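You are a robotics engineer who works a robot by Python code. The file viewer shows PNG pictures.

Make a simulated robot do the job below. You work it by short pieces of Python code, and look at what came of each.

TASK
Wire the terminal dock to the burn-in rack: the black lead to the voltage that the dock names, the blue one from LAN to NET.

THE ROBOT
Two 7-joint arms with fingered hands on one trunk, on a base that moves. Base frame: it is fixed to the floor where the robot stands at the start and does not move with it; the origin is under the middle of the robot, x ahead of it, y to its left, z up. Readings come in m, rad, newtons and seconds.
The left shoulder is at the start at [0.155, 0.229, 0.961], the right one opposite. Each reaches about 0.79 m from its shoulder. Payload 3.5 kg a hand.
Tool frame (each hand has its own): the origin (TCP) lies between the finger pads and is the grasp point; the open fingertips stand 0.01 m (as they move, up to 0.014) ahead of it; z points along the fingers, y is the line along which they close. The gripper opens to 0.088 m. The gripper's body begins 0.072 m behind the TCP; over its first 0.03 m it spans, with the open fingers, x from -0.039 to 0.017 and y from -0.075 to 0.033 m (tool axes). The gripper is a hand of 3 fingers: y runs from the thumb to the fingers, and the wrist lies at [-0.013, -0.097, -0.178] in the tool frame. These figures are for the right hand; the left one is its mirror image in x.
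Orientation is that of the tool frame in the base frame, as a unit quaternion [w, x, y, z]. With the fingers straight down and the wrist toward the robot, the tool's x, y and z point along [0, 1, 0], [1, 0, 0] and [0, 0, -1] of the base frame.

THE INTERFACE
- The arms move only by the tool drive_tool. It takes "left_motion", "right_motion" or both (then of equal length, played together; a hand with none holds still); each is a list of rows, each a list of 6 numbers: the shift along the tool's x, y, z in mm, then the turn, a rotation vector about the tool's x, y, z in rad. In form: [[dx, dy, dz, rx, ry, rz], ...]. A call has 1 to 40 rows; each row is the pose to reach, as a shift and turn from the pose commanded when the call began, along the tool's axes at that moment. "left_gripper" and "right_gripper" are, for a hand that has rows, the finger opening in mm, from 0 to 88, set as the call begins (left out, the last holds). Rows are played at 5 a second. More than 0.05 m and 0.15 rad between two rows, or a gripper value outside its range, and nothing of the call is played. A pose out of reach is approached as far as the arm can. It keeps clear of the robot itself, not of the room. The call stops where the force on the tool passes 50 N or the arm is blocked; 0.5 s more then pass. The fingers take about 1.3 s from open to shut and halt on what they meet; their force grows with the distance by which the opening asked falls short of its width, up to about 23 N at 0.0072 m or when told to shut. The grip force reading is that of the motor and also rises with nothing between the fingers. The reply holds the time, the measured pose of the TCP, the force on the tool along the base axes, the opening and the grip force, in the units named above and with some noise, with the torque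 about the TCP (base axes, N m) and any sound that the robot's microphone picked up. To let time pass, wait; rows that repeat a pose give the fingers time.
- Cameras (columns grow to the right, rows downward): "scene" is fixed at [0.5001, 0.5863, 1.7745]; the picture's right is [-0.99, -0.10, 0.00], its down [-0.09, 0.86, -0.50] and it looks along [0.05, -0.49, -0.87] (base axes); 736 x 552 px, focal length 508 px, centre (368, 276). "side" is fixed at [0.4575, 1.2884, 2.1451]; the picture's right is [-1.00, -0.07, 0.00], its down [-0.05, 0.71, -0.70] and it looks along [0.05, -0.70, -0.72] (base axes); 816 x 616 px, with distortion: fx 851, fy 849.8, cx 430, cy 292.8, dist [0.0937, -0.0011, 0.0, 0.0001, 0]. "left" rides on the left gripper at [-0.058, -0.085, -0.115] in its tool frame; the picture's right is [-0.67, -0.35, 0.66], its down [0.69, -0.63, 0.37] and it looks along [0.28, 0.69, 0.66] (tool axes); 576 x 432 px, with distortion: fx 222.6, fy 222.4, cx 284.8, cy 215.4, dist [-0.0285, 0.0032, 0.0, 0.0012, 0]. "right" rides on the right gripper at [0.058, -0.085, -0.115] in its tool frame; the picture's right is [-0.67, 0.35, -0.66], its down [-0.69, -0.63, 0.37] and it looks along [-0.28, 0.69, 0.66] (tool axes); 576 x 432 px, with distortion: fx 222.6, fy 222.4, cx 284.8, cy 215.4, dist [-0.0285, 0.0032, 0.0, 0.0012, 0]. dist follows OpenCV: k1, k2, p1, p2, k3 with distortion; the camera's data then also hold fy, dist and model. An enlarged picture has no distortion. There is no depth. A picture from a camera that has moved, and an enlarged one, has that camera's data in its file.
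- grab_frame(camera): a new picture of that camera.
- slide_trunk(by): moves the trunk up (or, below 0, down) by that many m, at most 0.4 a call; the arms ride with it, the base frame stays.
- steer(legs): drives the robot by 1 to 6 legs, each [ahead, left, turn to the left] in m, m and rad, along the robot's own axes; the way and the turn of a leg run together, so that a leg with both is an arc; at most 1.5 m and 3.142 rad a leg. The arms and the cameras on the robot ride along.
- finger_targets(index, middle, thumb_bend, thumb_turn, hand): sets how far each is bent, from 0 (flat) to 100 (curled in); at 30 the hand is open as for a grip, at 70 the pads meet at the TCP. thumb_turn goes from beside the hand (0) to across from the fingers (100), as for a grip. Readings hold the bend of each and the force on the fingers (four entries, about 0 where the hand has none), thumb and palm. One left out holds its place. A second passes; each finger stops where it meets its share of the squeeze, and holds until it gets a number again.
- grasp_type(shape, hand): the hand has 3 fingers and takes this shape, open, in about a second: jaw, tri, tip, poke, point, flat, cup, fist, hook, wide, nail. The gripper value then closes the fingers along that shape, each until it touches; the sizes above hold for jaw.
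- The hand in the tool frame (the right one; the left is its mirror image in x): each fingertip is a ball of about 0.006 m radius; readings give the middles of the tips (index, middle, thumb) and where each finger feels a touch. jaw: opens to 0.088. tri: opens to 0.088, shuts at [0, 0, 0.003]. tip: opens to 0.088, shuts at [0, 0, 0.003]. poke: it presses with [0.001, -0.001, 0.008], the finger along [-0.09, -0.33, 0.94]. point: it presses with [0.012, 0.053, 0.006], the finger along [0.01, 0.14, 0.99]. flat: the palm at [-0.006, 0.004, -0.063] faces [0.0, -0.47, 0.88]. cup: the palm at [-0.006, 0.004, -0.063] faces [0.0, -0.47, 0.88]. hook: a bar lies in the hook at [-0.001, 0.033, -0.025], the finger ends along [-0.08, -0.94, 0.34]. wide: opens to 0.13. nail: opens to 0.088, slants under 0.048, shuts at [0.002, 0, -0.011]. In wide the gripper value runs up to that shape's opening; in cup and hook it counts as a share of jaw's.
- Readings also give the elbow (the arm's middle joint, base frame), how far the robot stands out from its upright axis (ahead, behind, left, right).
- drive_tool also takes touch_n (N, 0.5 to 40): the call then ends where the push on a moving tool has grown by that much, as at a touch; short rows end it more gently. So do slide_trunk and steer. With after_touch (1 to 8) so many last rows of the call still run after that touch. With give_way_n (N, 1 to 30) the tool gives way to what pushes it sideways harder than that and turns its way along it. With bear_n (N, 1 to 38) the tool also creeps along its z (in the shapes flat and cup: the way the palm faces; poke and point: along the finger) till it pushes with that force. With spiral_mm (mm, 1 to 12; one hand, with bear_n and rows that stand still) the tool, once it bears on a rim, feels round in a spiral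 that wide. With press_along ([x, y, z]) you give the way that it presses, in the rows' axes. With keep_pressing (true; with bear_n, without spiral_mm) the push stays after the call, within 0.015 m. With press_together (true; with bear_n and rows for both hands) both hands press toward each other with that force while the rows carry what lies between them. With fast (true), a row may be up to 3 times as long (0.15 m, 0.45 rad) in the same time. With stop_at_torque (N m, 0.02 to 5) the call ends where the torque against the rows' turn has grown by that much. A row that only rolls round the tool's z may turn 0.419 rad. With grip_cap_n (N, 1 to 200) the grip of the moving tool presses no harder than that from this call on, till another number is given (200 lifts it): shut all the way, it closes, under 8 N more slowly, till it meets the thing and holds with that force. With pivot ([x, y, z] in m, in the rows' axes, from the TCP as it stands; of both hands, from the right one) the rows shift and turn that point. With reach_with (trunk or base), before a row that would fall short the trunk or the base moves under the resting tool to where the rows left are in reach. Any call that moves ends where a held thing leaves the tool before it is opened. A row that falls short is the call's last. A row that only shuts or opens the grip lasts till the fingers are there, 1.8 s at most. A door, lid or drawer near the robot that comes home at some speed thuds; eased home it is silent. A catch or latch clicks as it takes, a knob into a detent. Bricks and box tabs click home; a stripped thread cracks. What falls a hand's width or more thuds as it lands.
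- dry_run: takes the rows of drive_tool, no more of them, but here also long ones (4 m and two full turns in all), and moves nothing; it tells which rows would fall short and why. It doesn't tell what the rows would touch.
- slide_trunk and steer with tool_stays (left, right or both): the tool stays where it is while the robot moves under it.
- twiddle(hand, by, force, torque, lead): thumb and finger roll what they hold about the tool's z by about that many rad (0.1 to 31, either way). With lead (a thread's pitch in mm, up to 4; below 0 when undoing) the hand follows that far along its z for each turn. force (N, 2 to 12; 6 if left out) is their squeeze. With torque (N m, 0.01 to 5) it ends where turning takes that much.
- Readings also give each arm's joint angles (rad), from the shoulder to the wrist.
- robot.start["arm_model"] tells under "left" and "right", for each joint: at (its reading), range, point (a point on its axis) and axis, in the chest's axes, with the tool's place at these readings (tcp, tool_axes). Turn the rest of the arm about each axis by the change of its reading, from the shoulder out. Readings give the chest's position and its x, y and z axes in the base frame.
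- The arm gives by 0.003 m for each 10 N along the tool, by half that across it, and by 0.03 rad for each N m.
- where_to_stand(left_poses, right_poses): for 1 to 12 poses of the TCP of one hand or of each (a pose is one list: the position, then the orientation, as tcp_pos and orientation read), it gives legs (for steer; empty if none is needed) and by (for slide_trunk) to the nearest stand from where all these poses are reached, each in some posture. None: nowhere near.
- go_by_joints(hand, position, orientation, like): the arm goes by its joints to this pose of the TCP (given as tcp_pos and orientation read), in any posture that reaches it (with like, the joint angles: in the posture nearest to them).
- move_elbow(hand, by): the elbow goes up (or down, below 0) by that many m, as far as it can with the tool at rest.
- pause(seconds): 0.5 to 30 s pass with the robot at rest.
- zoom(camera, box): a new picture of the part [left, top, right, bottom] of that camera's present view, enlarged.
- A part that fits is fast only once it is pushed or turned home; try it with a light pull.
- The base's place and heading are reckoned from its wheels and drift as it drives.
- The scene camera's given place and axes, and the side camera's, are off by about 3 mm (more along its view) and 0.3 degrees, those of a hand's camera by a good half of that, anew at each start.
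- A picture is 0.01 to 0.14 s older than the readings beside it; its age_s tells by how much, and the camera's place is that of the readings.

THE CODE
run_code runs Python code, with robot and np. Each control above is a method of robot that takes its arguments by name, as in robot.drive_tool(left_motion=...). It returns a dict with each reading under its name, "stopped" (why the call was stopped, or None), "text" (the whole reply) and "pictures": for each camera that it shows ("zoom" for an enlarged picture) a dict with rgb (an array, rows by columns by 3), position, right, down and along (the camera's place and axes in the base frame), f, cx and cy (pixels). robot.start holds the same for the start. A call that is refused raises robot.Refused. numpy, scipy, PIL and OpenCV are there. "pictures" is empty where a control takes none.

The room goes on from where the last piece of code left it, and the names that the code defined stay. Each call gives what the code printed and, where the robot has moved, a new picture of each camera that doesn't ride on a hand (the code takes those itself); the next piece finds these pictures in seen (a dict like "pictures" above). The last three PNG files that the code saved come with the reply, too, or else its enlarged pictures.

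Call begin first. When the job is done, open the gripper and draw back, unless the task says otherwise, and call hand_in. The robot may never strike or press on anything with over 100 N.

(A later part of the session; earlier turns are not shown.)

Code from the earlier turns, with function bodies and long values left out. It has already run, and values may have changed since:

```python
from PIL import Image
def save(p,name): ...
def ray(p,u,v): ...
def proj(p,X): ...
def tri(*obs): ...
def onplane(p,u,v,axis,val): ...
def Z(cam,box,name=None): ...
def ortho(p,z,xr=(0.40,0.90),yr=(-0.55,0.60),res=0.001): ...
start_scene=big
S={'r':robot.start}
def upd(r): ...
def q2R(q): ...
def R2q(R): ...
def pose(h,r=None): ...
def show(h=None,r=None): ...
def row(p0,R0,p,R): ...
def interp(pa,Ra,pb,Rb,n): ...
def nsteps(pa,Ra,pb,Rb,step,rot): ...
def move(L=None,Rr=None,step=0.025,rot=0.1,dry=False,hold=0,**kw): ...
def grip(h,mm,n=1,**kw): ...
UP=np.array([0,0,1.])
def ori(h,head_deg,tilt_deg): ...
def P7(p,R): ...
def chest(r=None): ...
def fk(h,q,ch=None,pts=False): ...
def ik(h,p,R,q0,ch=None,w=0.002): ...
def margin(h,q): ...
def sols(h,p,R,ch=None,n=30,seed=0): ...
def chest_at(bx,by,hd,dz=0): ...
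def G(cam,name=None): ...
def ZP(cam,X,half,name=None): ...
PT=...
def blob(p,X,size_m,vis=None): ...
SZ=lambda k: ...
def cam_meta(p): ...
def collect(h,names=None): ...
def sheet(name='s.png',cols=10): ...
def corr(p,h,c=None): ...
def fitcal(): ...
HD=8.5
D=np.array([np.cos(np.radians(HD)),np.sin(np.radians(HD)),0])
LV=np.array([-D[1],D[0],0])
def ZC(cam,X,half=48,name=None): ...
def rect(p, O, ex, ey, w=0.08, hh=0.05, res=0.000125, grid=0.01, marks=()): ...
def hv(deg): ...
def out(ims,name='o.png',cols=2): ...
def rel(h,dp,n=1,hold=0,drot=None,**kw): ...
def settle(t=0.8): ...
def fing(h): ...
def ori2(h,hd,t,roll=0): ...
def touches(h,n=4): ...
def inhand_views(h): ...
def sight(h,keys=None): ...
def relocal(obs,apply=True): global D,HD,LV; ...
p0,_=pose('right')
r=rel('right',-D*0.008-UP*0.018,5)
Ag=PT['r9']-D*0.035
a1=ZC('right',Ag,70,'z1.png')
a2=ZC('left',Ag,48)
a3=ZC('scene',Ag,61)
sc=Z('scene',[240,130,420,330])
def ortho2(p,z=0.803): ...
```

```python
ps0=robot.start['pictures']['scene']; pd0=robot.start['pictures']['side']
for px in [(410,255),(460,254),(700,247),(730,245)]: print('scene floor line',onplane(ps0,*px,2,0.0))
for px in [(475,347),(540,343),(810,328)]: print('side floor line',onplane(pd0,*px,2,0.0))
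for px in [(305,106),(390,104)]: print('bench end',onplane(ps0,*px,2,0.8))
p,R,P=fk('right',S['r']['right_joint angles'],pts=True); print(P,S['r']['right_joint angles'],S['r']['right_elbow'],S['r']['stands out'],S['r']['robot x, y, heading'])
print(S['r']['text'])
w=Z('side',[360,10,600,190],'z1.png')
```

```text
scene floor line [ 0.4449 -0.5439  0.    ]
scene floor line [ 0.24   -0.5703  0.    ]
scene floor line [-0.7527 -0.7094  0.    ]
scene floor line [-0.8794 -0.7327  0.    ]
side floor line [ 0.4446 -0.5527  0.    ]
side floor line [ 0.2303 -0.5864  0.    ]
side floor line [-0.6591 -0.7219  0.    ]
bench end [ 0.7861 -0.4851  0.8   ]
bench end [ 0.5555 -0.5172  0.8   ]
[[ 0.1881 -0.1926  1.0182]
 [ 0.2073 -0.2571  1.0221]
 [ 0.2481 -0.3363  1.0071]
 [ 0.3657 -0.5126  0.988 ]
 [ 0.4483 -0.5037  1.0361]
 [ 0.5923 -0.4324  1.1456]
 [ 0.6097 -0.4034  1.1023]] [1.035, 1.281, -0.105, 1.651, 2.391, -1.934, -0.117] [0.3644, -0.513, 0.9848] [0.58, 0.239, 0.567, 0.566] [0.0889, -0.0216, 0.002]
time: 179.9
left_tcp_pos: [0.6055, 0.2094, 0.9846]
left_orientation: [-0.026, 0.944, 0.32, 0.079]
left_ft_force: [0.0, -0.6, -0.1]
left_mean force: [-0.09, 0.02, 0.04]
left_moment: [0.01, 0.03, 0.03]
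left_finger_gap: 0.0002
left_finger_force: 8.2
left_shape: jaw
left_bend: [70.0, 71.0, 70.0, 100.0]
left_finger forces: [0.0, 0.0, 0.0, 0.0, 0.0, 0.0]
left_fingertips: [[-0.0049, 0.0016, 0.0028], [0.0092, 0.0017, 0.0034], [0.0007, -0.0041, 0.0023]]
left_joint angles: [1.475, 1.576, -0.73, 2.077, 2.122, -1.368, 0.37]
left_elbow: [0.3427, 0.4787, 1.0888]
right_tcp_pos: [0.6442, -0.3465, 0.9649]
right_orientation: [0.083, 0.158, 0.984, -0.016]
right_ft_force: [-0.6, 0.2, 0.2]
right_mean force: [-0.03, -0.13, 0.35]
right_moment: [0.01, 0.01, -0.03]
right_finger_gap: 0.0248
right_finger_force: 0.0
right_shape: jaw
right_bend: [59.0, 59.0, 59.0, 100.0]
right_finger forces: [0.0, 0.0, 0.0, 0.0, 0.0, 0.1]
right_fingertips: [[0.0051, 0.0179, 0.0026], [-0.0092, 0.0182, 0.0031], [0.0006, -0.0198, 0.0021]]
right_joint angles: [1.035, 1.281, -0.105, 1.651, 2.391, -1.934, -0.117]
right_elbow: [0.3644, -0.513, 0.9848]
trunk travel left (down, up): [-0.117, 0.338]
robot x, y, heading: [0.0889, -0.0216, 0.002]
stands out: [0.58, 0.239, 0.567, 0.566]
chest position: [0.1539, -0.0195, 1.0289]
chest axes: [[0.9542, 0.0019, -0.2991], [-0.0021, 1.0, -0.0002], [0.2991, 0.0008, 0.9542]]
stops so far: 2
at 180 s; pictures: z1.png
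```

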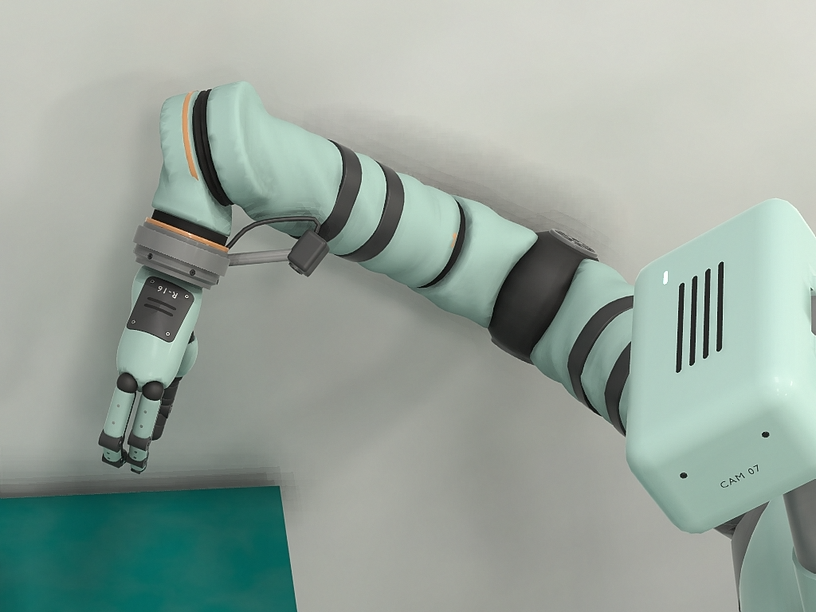

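```python
rel('right',LV*0.08+D*0.02,6); settle(0.6)
def wallgap(h='right',q=None):
    q=S['r'][h+'_joint angles'] if q is None else q
    P=fk(h,q,None,True)[2]; return round(float((P@LV).min()+0.563),3)
show(); print(wallgap(),S['r']['right_elbow'],S['r']['stands out'])
def predict(h,p,R):
    q,e=ik(h,np.array(p,float),R,np.array(S['r'][h+'_joint angles'])); P=fk(h,q,None,True)[2]
    print(h,'q',q.round(2),'err %.4f'%e,'margin',margin(h,q).min().round(2),'elbow',P[3].round(3),'wallgap',wallgap(h,q)); return q
M0=np.array([0.61,-0.11,0.81])
c1=ZC('right',M0,60,'z1.png'); c2=ZC('left',[0.69,0.02,0.81],48,'z2.png'); c3=ZC('right',[0.69,0.02,0.81],48,'z3.png')
```

```text
left p [0.6052 0.208  0.9854] x [0.783 0.6   0.166] y [ 0.608 -0.794  0.001] F [0.3, -0.2, 0.6] gap 0.0002 gf 8.5 ff [0.0, 0.1, 0.1, 0.0, 0.0, 0.0]
right p [ 0.6507 -0.2644  0.9658] x [-0.937  0.308 -0.166] y [ 0.313  0.95  -0.004] F [-0.4, 0.6, -0.3] gap 0.0248 gf 0.1 ff [0.0, 0.0, 0.0, 0.1, 0.0, 0.1]
0.024 [0.4045, -0.4883, 0.9887] [0.588, 0.239, 0.567, 0.544]
at 182 s; pictures: scene, side, z1.png, z2.png, z3.png
```

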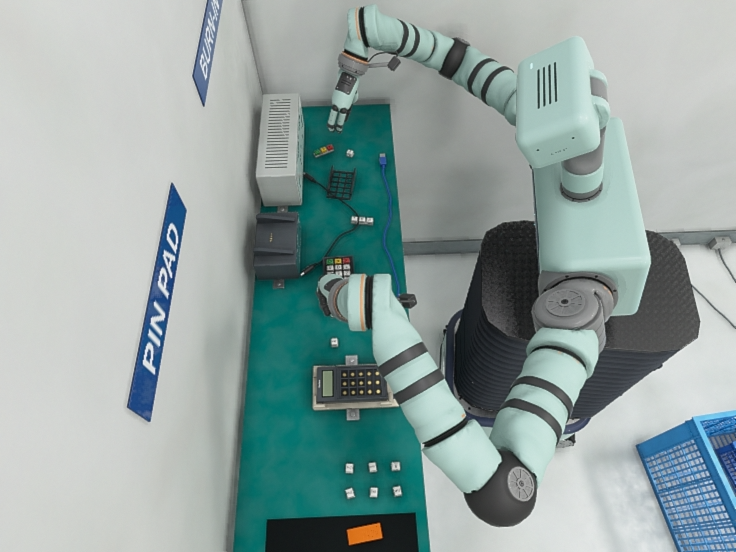

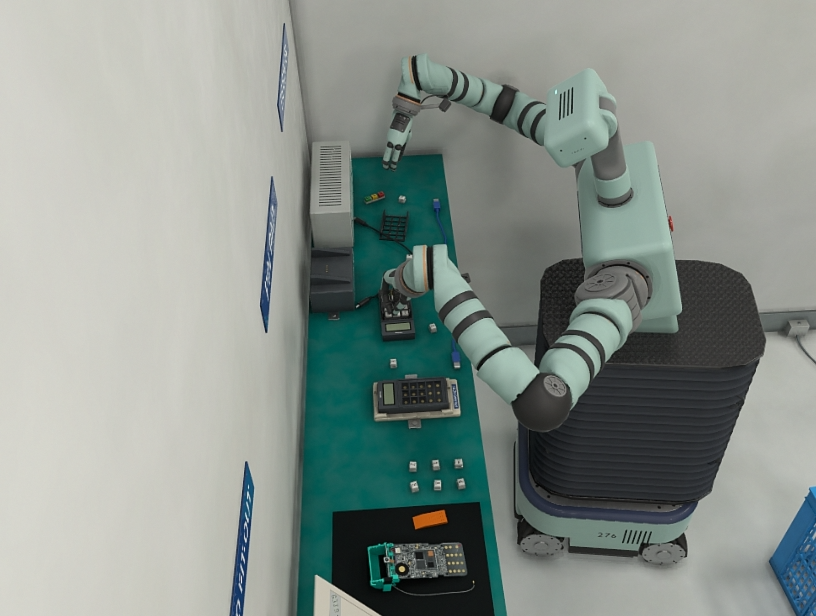

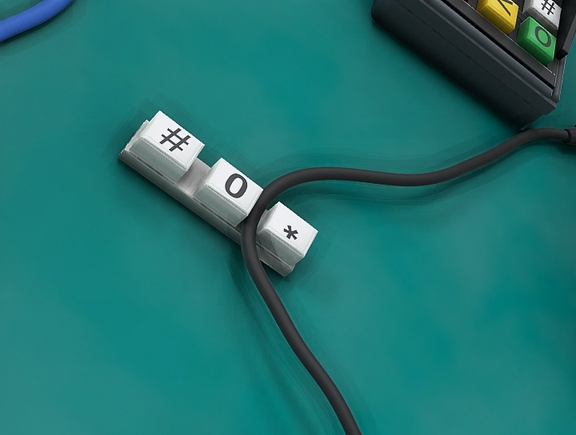

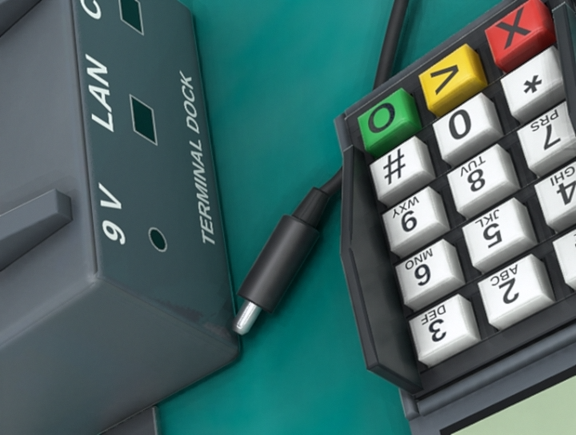

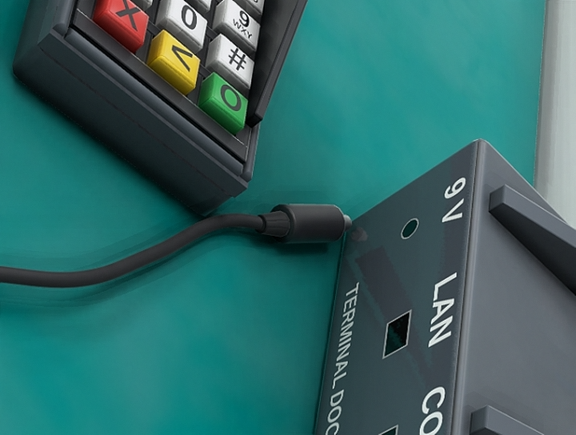

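```python
Bg=PT['d9']-D*0.025; Bg[2]=0.8062
predict('left',[0.66,0.05,0.90],ori('left',23,3))
move(L=([0.665,0.05,0.90],ori('left',23,3)),step=0.02,left_gripper=26); settle(1.2); show('left'); print(S['r']['left_elbow'])
c2=ZC('left',Bg,75,'z1.png'); c3=ZC('right',Bg,48)
out([rect(a,Bg,D,LV,w=0.12,hh=0.10,res=0.0002) for a in (c2,c3)]+[rect(a,Bg+UP*0.028,D,LV,w=0.12,hh=0.10,res=0.0002) for a in (c2,c3)])
for a in(c2,c3): print((a['position']-Bg)@np.stack([D,LV,UP],1))
```

```text
left q [ 1.55  0.97 -0.93  1.74  1.93 -1.35  0.28] err 0.0000 margin 0.77 elbow [0.469 0.374 1.016] wallgap 0.579
left p [0.6667 0.0497 0.8988] x [0.918 0.394 0.052] y [ 0.394 -0.919  0.007] F [-0.2, 0.0, 0.3] gap 0.024 gf 0.0 ff [0.1, 0.0, 0.1, 0.1, 0.0, 0.1]
[0.4699, 0.3741, 1.0146]
[-0.1037  0.095   0.2043]
[-0.1864 -0.3216  0.2639]
at 186 s; pictures: scene, side, z1.png, o.png
```

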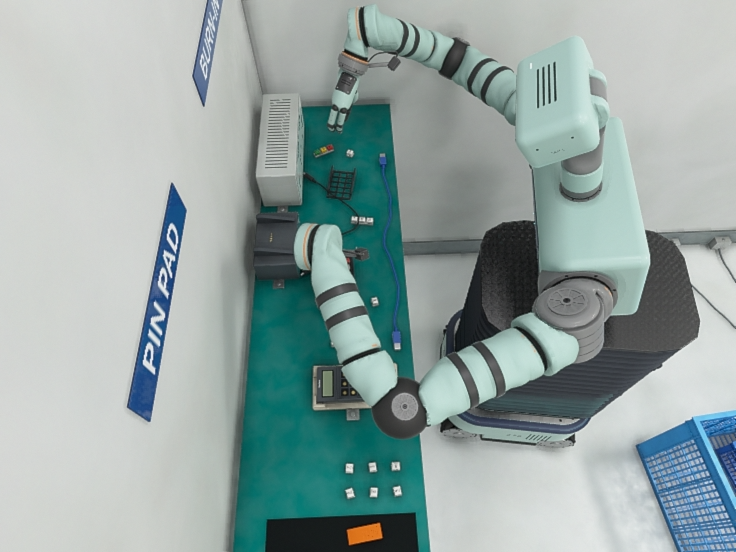

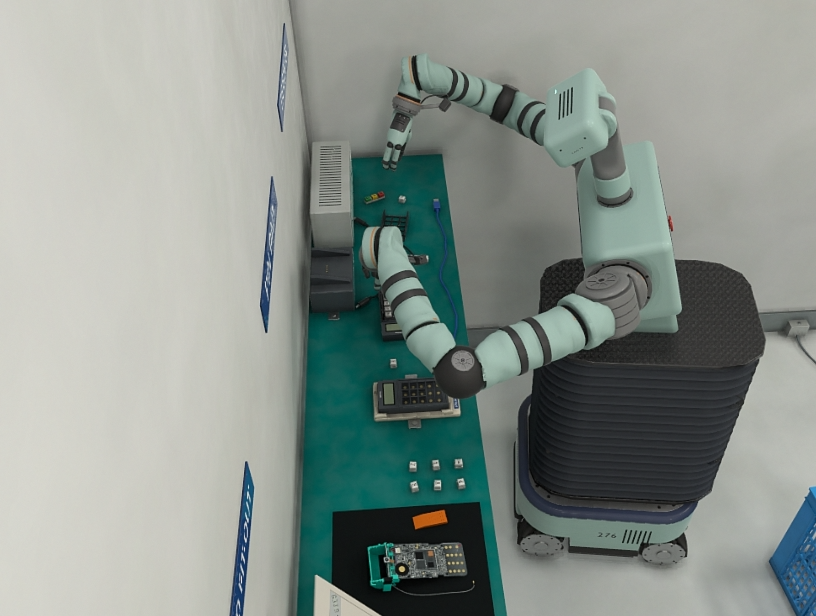

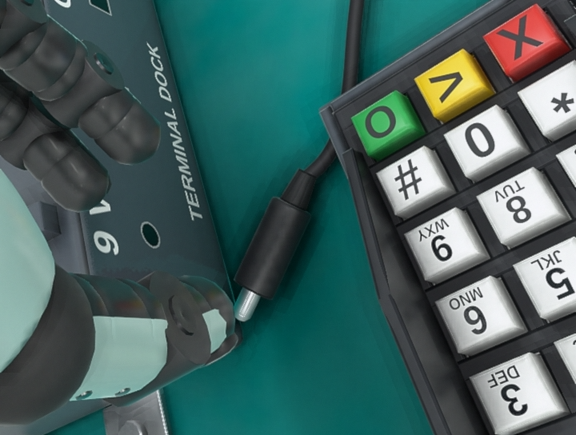

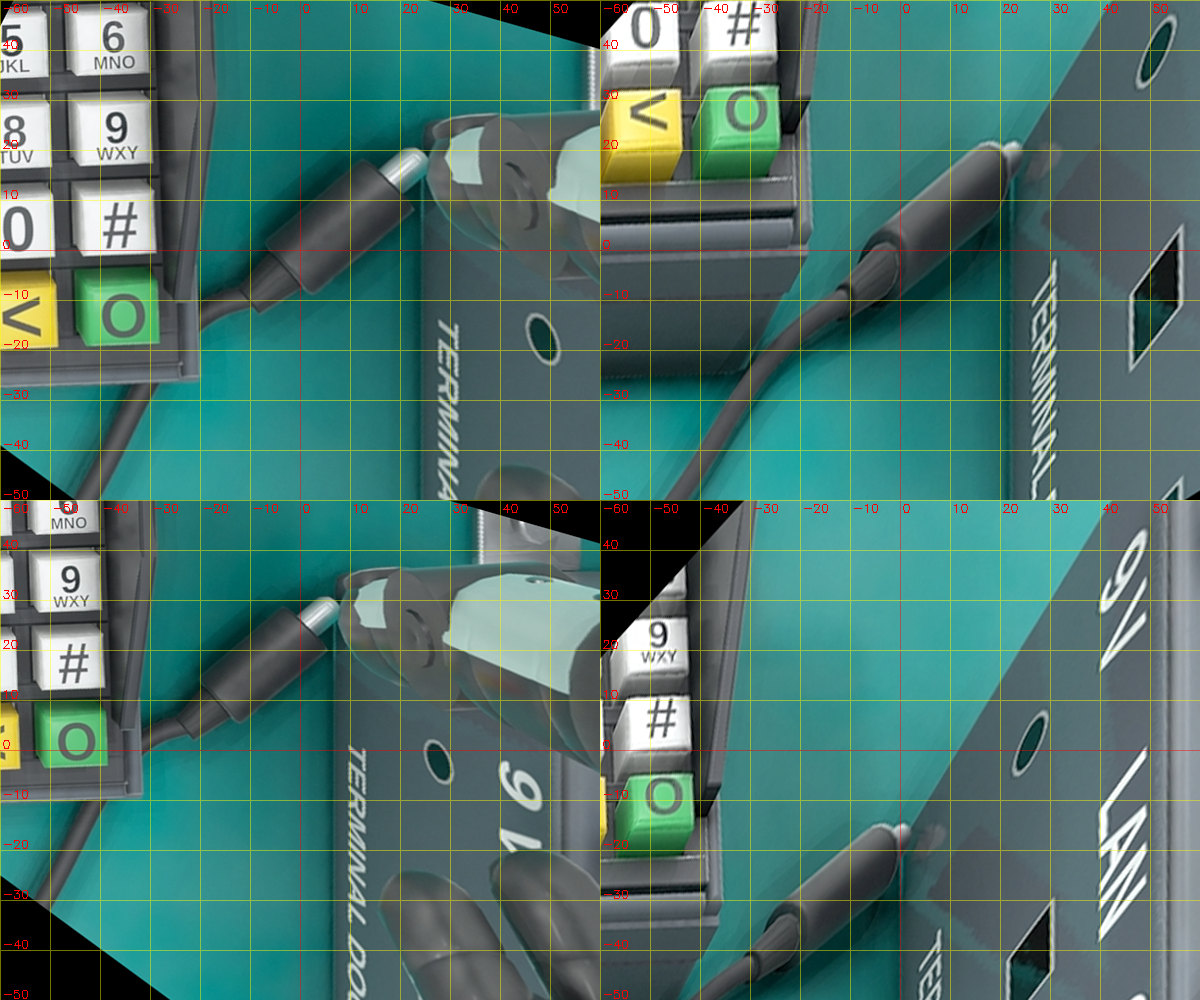

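```python
rel('left',UP*0.03,2)
upd(robot.grasp_type(shape='tip',hand='left')); grip('left',22,4)
RB=ori2('left',HD+18,12,1)
move(L=(Bg+UP*0.10-D*0.01,RB),step=0.01); settle(1.0); show('left'); fing('left')
p,R=pose('left')
c3=ZC('right',p+UP*0.025,48,'z1.png'); c2=ZC('left',p,80,'z2.png')
out([rect(c3,p+UP*0.03,D,UP,w=0.12,hh=0.12,res=0.0002)],cols=1)
print((c3['position']-p)@np.stack([D,LV,UP],1))
```

```text
left p [0.6832 0.0209 0.9063] x [0.877 0.431 0.211] y [ 0.444 -0.896 -0.018] F [0.0, -0.1, 0.4] gap 0.0203 gf 0.1 ff [0.0, 0.0, 0.0, 0.0, 0.1, 0.1]
  tips [[0.0003, 0.0163, 0.0027], [0.0075, -0.0019, -0.0403], [-0.0005, -0.0174, 0.0013]] gap 0.0203 gf 0.1 ff [0.0, 0.0, 0.0, 0.0, 0.1, 0.1] meanF [0.04, -0.13, -0.02]
[-0.1776 -0.3225  0.164 ]
at 192 s; pictures: scene, side, z1.png, z2.png, o.png
```

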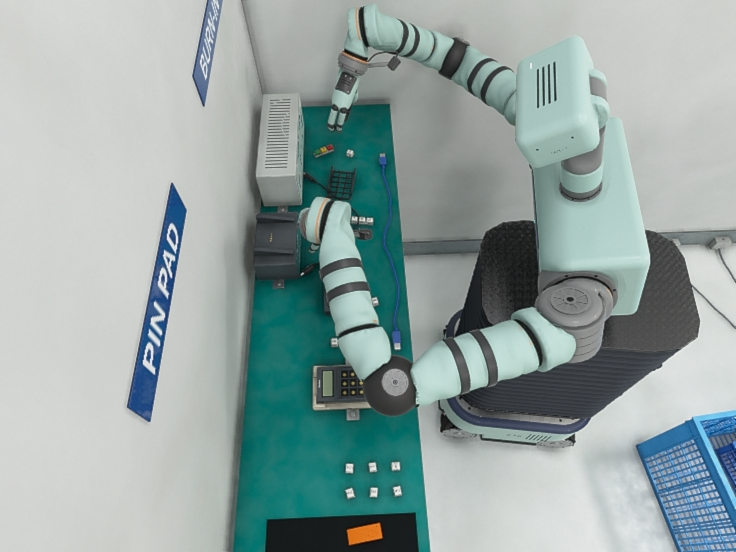

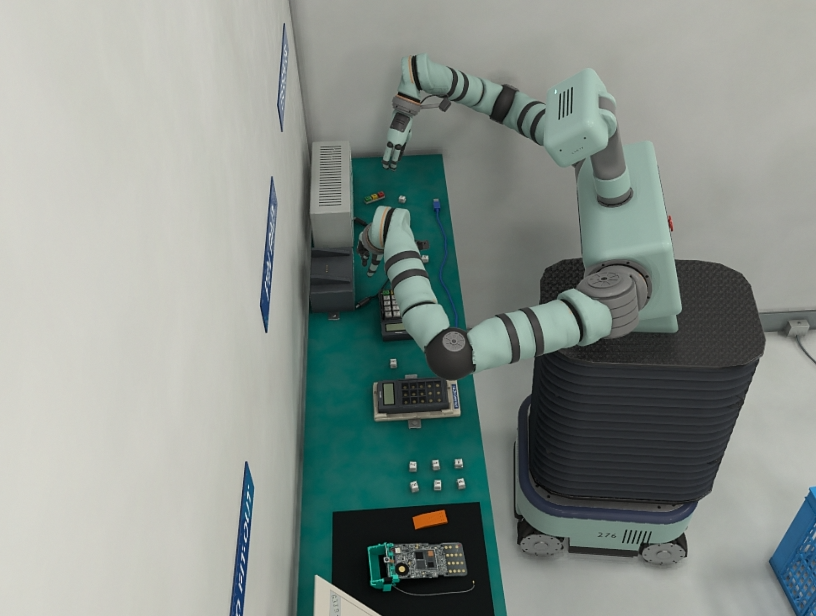

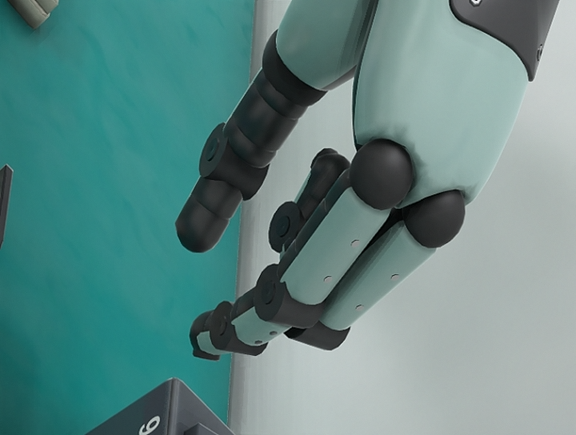

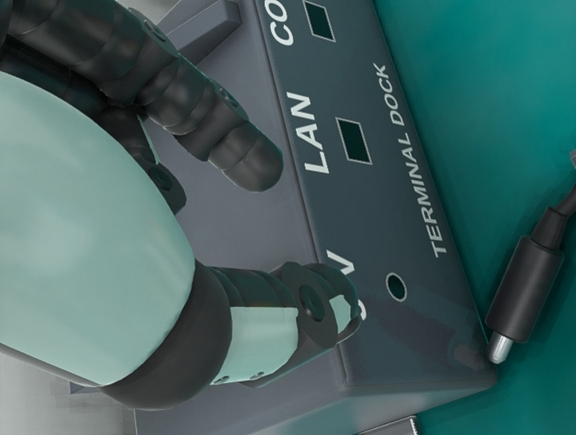

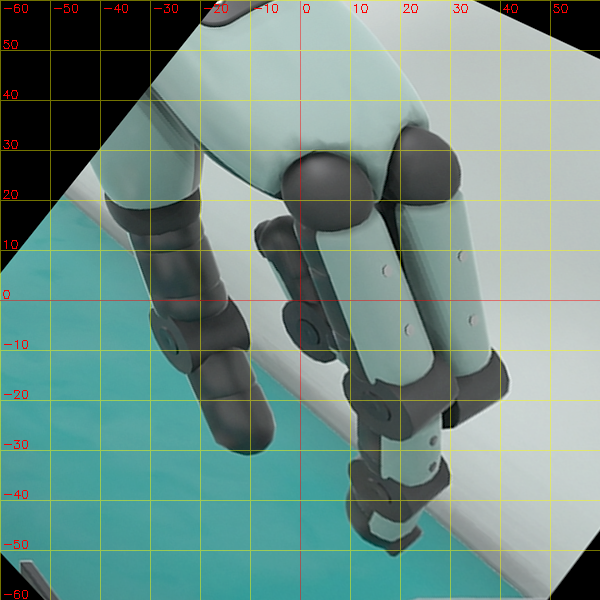

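```python
RB=ori2('left',HD+14,18,1)
gB=Bg+D*0.0012-LV*0.001
move(L=([gB[0]-0.004,gB[1],0.86],RB),step=0.01,left_gripper=24); settle(0.8); show('left')
move(L=([gB[0],gB[1],0.825],RB),step=0.004,touch_n=2); settle(0.8); show('left'); fing('left'); print(gB)
c2=ZC('left',Bg,60,'z1.png'); c3=ZC('right',Bg+UP*0.02,48,'z2.png')
out([rect(c2,Bg,D,LV,w=0.12,hh=0.10,res=0.0002)],cols=1)
```

```text
left p [0.6887 0.0221 0.8587] x [0.878 0.364 0.31 ] y [ 0.388 -0.921 -0.018] F [0.4, 0.2, -0.5] gap 0.0229 gf 0.1 ff [0.0, 0.1, 0.0, 0.0, 0.0, 0.1]
left p [0.6941 0.0186 0.8247] x [0.878 0.364 0.31 ] y [ 0.388 -0.921 -0.018] F [0.6, 0.2, 0.0] gap 0.0229 gf 0.0 ff [0.0, 0.1, 0.0, 0.0, 0.0, 0.1]
  tips [[-0.0004, 0.0174, 0.0036], [0.0075, -0.0019, -0.0403], [0.0002, -0.0195, 0.0022]] gap 0.0229 gf 0.0 ff [0.0, 0.1, 0.0, 0.0, 0.0, 0.1] meanF [-0.1, 0.13, -0.05]
[0.6931 0.0206 0.8062]
at 197 s; pictures: scene, side, z1.png, z2.png, o.png
```

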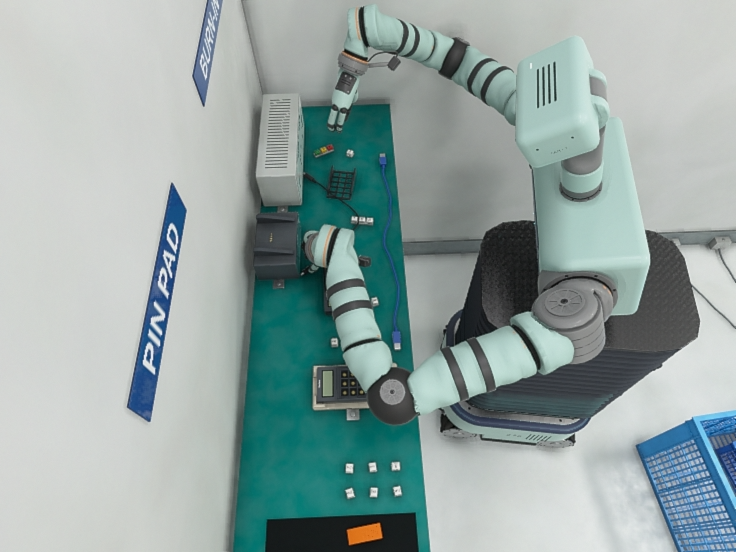

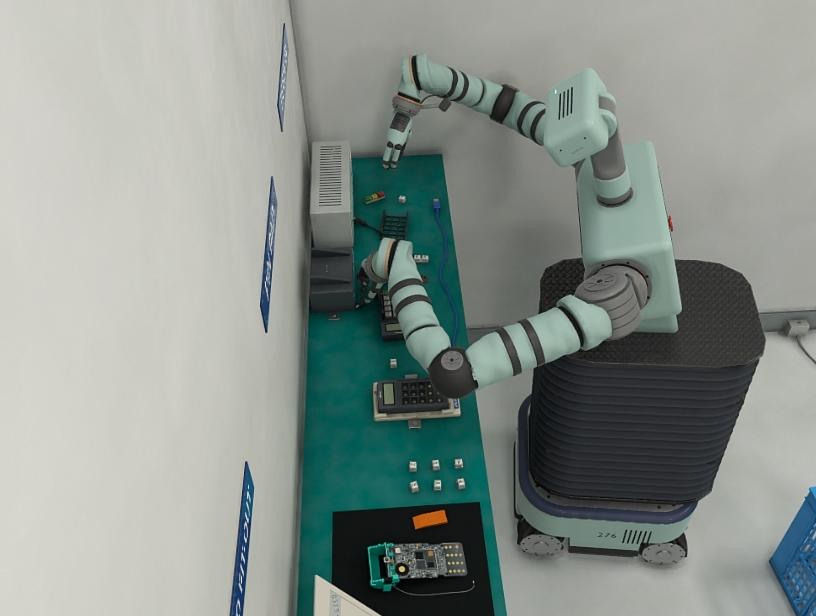

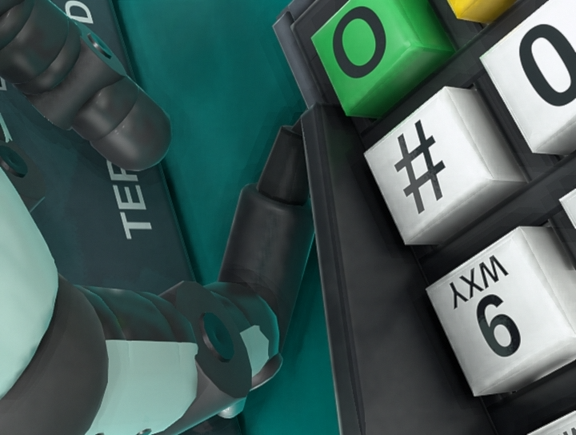

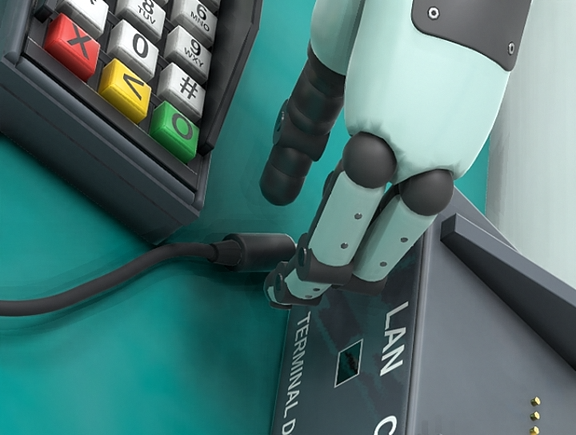

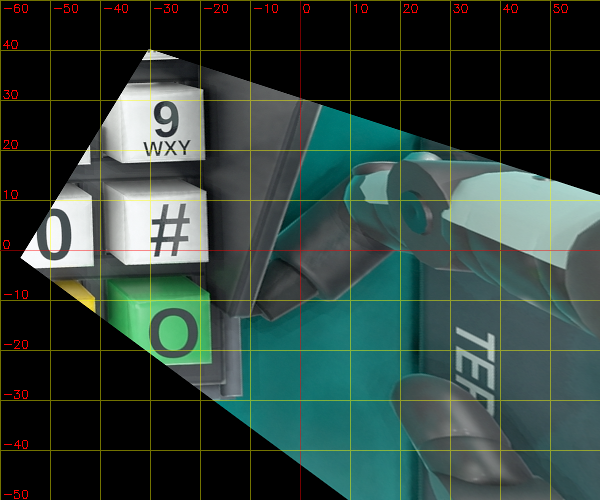

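```python
rel('left',LV*0.0015-UP*0.011,4,touch_n=2); settle(0.5); show('left')
r=upd(robot.drive_tool(left_motion=[[0]*6]*8,bear_n=3,press_along=(pose('left')[1].T@-UP).tolist())); print(r['stopped']); show('left'); fing('left')
r=upd(robot.drive_tool(left_motion=[[0]*6]*10,bear_n=4,left_gripper=0,grip_cap_n=8,press_along=(pose('left')[1].T@-UP).tolist())); print(r['stopped']); show('left'); fing('left'); print(S['r'].get('left_touch'))
c2=ZC('left',Bg,60,'z1.png')
rel('left',UP*0.02-D*0.002,5); show('left'); fing('left'); print(S['r'].get('left_touch'))
c3=ZC('right',Bg+UP*0.02,48,'z2.png'); c4=ZC('left',Bg+UP*0.02,60,'z3.png')
```

```text
left p [0.6919 0.0196 0.8153] x [0.878 0.364 0.31 ] y [ 0.388 -0.921 -0.018] F [-0.2, -1.3, -0.8] gap 0.0229 gf 0.0 ff [0.0, 0.1, 0.1, 0.0, 0.1, 0.0]
None
left p [0.6918 0.0207 0.8117] x [0.878 0.363 0.312] y [ 0.388 -0.922 -0.018] F [-0.3, 0.5, 3.0] gap 0.0231 gf 0.2 ff [3.0, 0.0, 0.1, 0.1, 0.0, 0.1]
  tips [[0.0016, 0.0172, 0.0034], [0.0075, -0.0019, -0.0403], [0.0002, -0.0195, 0.0022]] gap 0.0231 gf 0.2 ff [3.0, 0.0, 0.1, 0.1, 0.0, 0.1] meanF [-0.1, -0.29, 1.52]
None
left p [0.692  0.0207 0.8118] x [0.877 0.365 0.312] y [ 0.39  -0.921 -0.018] F [0.8, -0.7, 4.4] gap 0.0085 gf 7.8 ff [9.7, 0.1, 0.0, 0.1, 7.7, 0.1]
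  tips [[-0.0015, 0.0097, 0.0031], [0.007, -0.0015, -0.048], [0.0004, -0.012, 0.0025]] gap 0.0085 gf 7.8 ff [9.7, 0.1, 0.0, 0.1, 7.7, 0.1] meanF [0.15, -0.41, 3.88]
[[-0.0017, 0.0075, 0.0049], None, [0.0014, -0.0082, 0.0037]]
left p [0.69   0.0204 0.8288] x [0.877 0.363 0.314] y [ 0.388 -0.921 -0.02 ] F [0.9, 0.2, -0.5] gap 0.0061 gf 3.5 ff [3.3, 0.1, 0.0, 0.0, 3.0, 0.0]
  tips [[-0.0008, 0.009, 0.0046], [0.0063, -0.0037, -0.0471], [0.0, -0.011, 0.0031]] gap 0.0061 gf 3.5 ff [3.3, 0.1, 0.0, 0.0, 3.0, 0.0] meanF None
[[-0.002, 0.006, 0.0044], None, [0.0017, -0.0072, 0.0049]]
at 206 s; pictures: scene, side, z1.png, z2.png, z3.png
```

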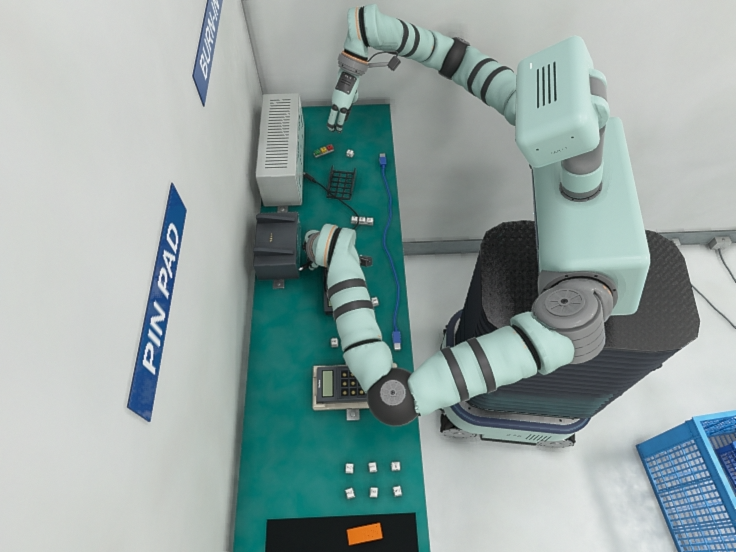

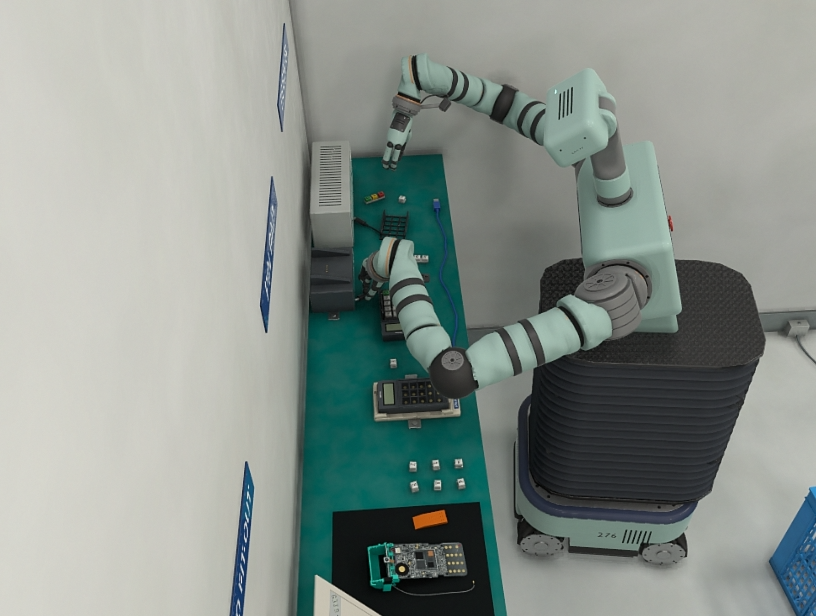

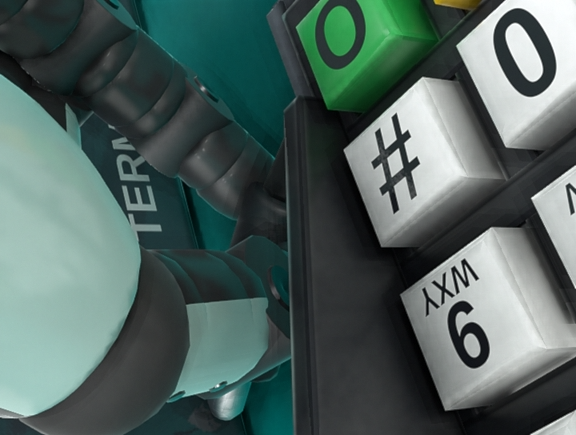

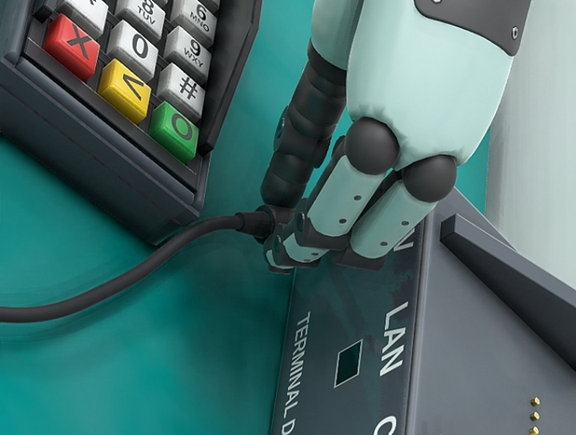

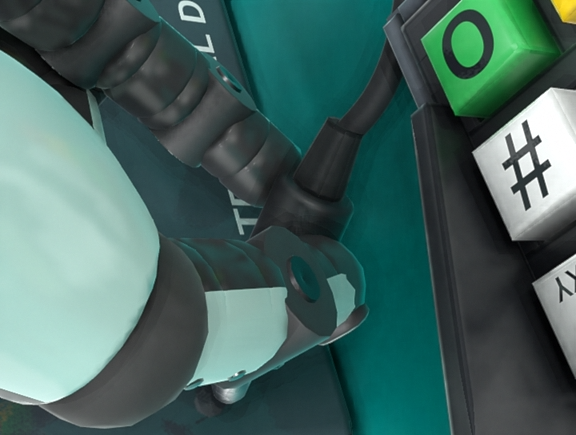

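```python
def path(h,wps,step=0.015,rot=0.08,**kw):
    p0,R0=pose(h); rows=[]; pa,Ra=p0,R0
    for pb,Rb in wps:
        pb=np.array(pb,float); Rb=Ra if Rb is None else Rb
        rows+=[row(p0,R0,p,R) for p,R in interp(pa,Ra,pb,Rb,nsteps(pa,Ra,pb,Rb,step,rot))]; pa,Ra=pb,Rb
    if kw.pop('dry',False):
        print(robot.dry_run(**{h+'_motion':rows})['text']); return
    r=upd(robot.drive_tool(**{h+'_motion':rows},**kw))
    if r['stopped']: print('STOPPED:',r['stopped'])
    return r
path('left',[([0.689,0.024,0.875],None),([0.688,0.045,0.925],ori2('left',42,18,1))],step=0.016)
show('left'); fing('left'); print(S['r'].get('left_touch'))
gr=ZC('right',[0.66,-0.12,0.83],130,'z1.png'); gl=G('left','l.png')
```

```text
left p [0.6884 0.0447 0.9263] x [0.705 0.641 0.305] y [ 0.675 -0.738 -0.011] F [0.0, 0.0, -0.8] gap 0.006 gf 3.2 ff [2.9, 0.0, 0.1, 0.0, 2.8, 0.0]
  tips [[-0.0008, 0.009, 0.0046], [0.0063, -0.0037, -0.0471], [0.0, -0.011, 0.0031]] gap 0.006 gf 3.2 ff [2.9, 0.0, 0.1, 0.0, 2.8, 0.0] meanF None
[[-0.0009, 0.0052, 0.0037], None, [0.0015, -0.0062, 0.0052]]
at 208 s; pictures: scene, side, z1.png, l.png
```

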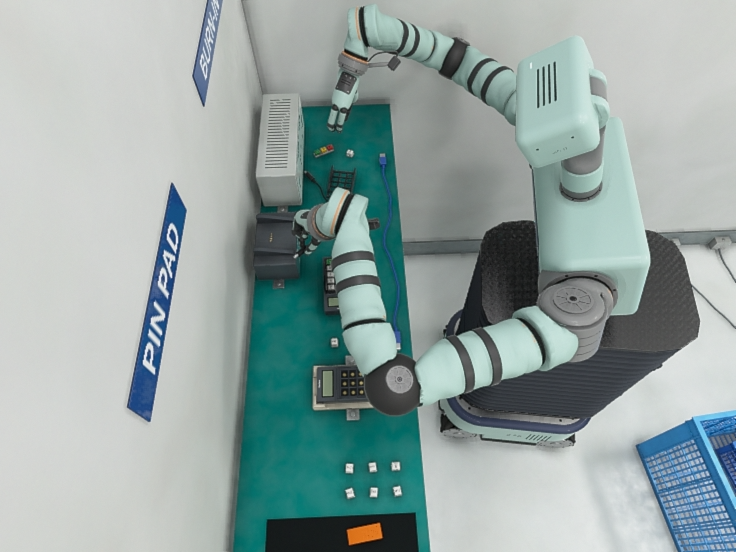

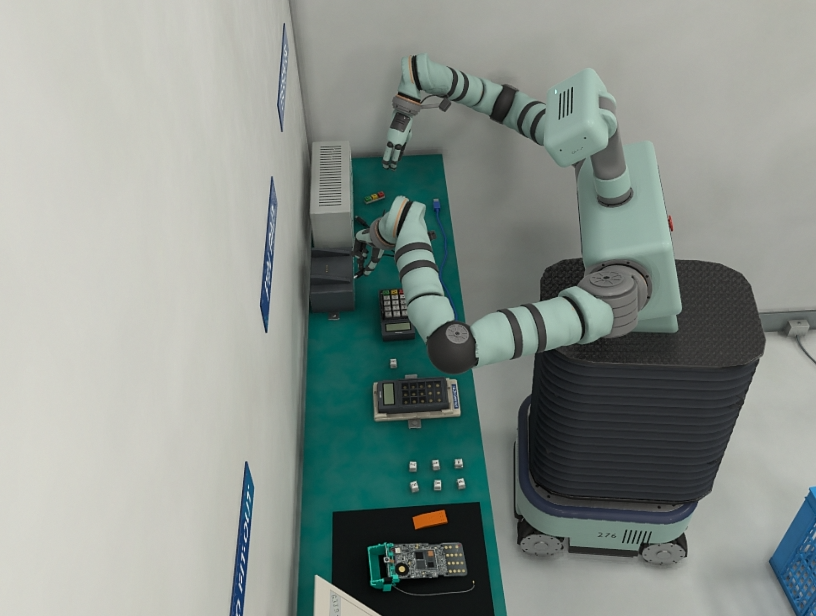

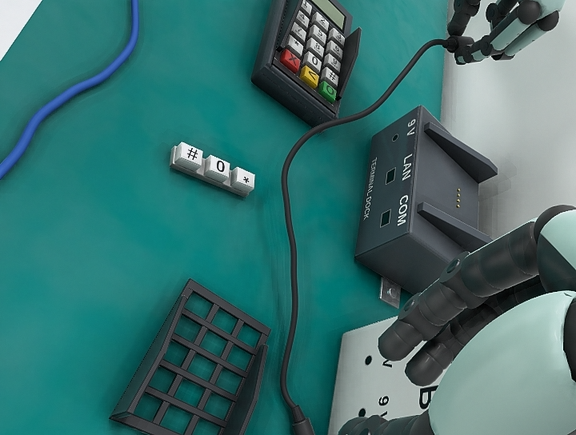

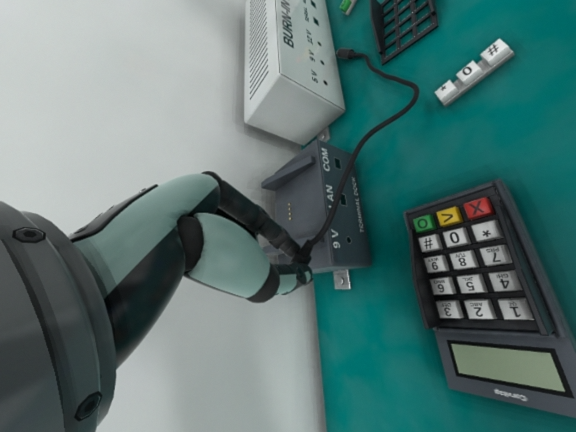

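```python
path('left',[([0.64,0.10,0.92],ori2('left',65,18,1)),([0.60,0.17,0.905],ori2('left',90,18,1))],step=0.02,rot=0.11)
show('left'); fing('left'); print(S['r'].get('left_touch'),S['r']['left_elbow'])
gr=ZC('right',[0.66,-0.12,0.83],130,'z1.png'); gl=G('left','l.png')
Image.fromarray(ortho(gr,0.806,xr=(0.55,0.80),yr=(-0.28,0.1),res=0.0005)).save('o.png')
```

```text
STOPPED: stopped in row 5 (left hand): the held thing left the tool; the commanded pose is now the measured one
left p [0.6527 0.0868 0.9196] x [0.481 0.822 0.304] y [ 0.866 -0.5   -0.017] F [0.7, 0.3, 0.0] gap 0.0001 gf 3.2 ff [0.0, 0.0, 0.0, 0.1, 0.1, 0.0]
STOPPED stopped in row 5 (left hand): the held thing left the tool; the commanded pose is now the measured one
  tips [[-0.0023, 0.0031, 0.003], [0.007, -0.0043, -0.0399], [-0.0006, -0.0079, 0.0026]] gap 0.0001 gf 3.2 ff [0.0, 0.0, 0.0, 0.1, 0.1, 0.0] meanF None
None [0.4685, 0.3745, 1.0687]
at 209 s; pictures: scene, side, z1.png, l.png, o.png
```

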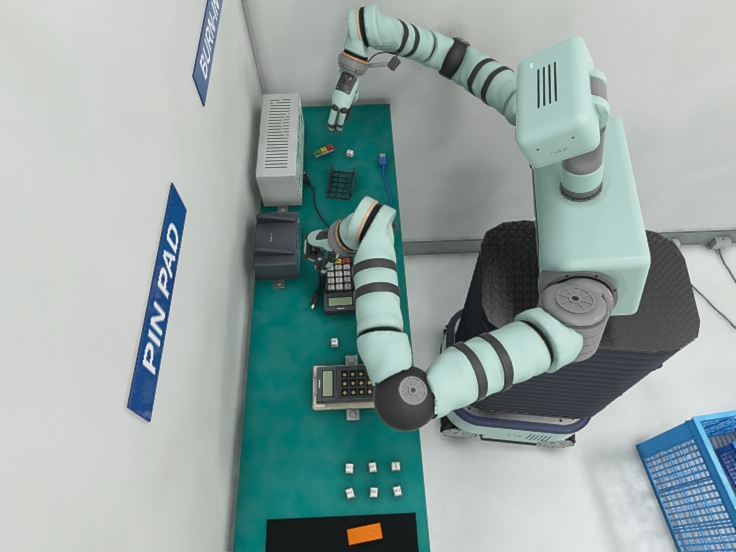

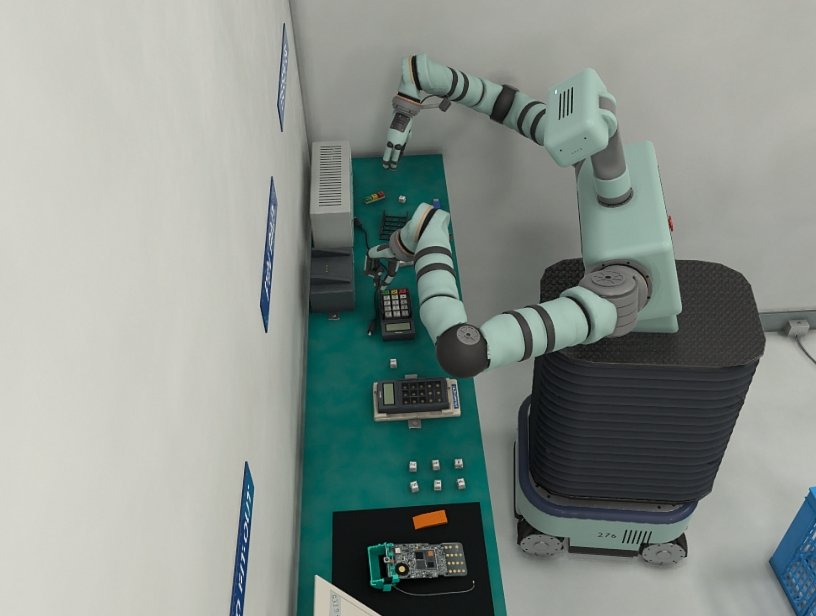

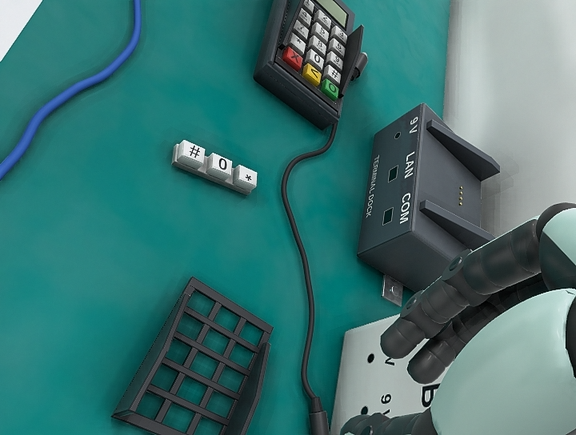

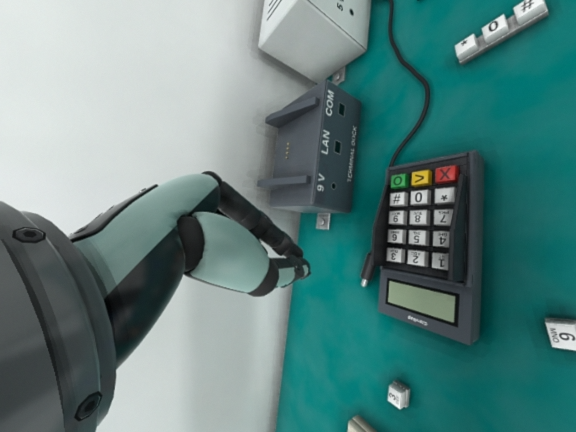

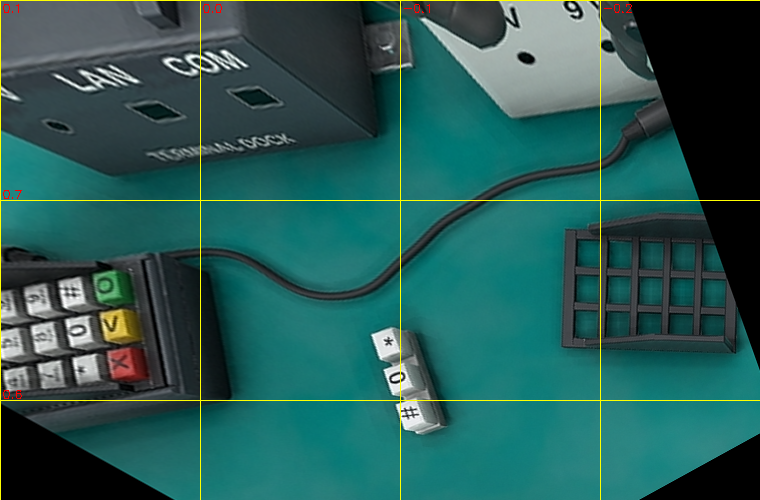

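```python
upd(robot.grasp_type(shape='jaw',hand='left')); grip('left',6,4,grip_cap_n=8)
Bg=np.array([0.667,0.108,0.8062])
move(L=([0.70,0.15,0.90],ori2('left',85,0,0)),step=0.015); settle(1.2); show('left'); fing('left')
c2=ZC('left',Bg,75,'z1.png'); c3=ZC('side',Bg,70,'z2.png')
out([rect(c2,Bg,D,LV,w=0.12,hh=0.12,res=0.0002),rect(c2,Bg+UP*0.018,D,LV,w=0.12,hh=0.12,res=0.0002)])
print((c2['position']-Bg)@np.stack([D,LV,UP],1))
```

```text
left p [0.7015 0.1506 0.8995] x [ 0.089  0.996 -0.   ] y [ 0.996 -0.089 -0.006] F [-0.6, 0.1, -0.2] gap 0.0074 gf 0.0 ff [0.1, 0.0, 0.1, 0.1, 0.0, 0.1]
  tips [[-0.005, 0.0086, 0.0031], [0.0094, 0.0088, 0.003], [0.0, -0.0103, 0.0022]] gap 0.0074 gf 0.0 ff [0.1, 0.0, 0.1, 0.1, 0.0, 0.1] meanF [-0.04, -0.2, 0.17]
[-0.051  -0.0021  0.2085]
at 215 s; pictures: scene, side, z1.png, z2.png, o.png
```

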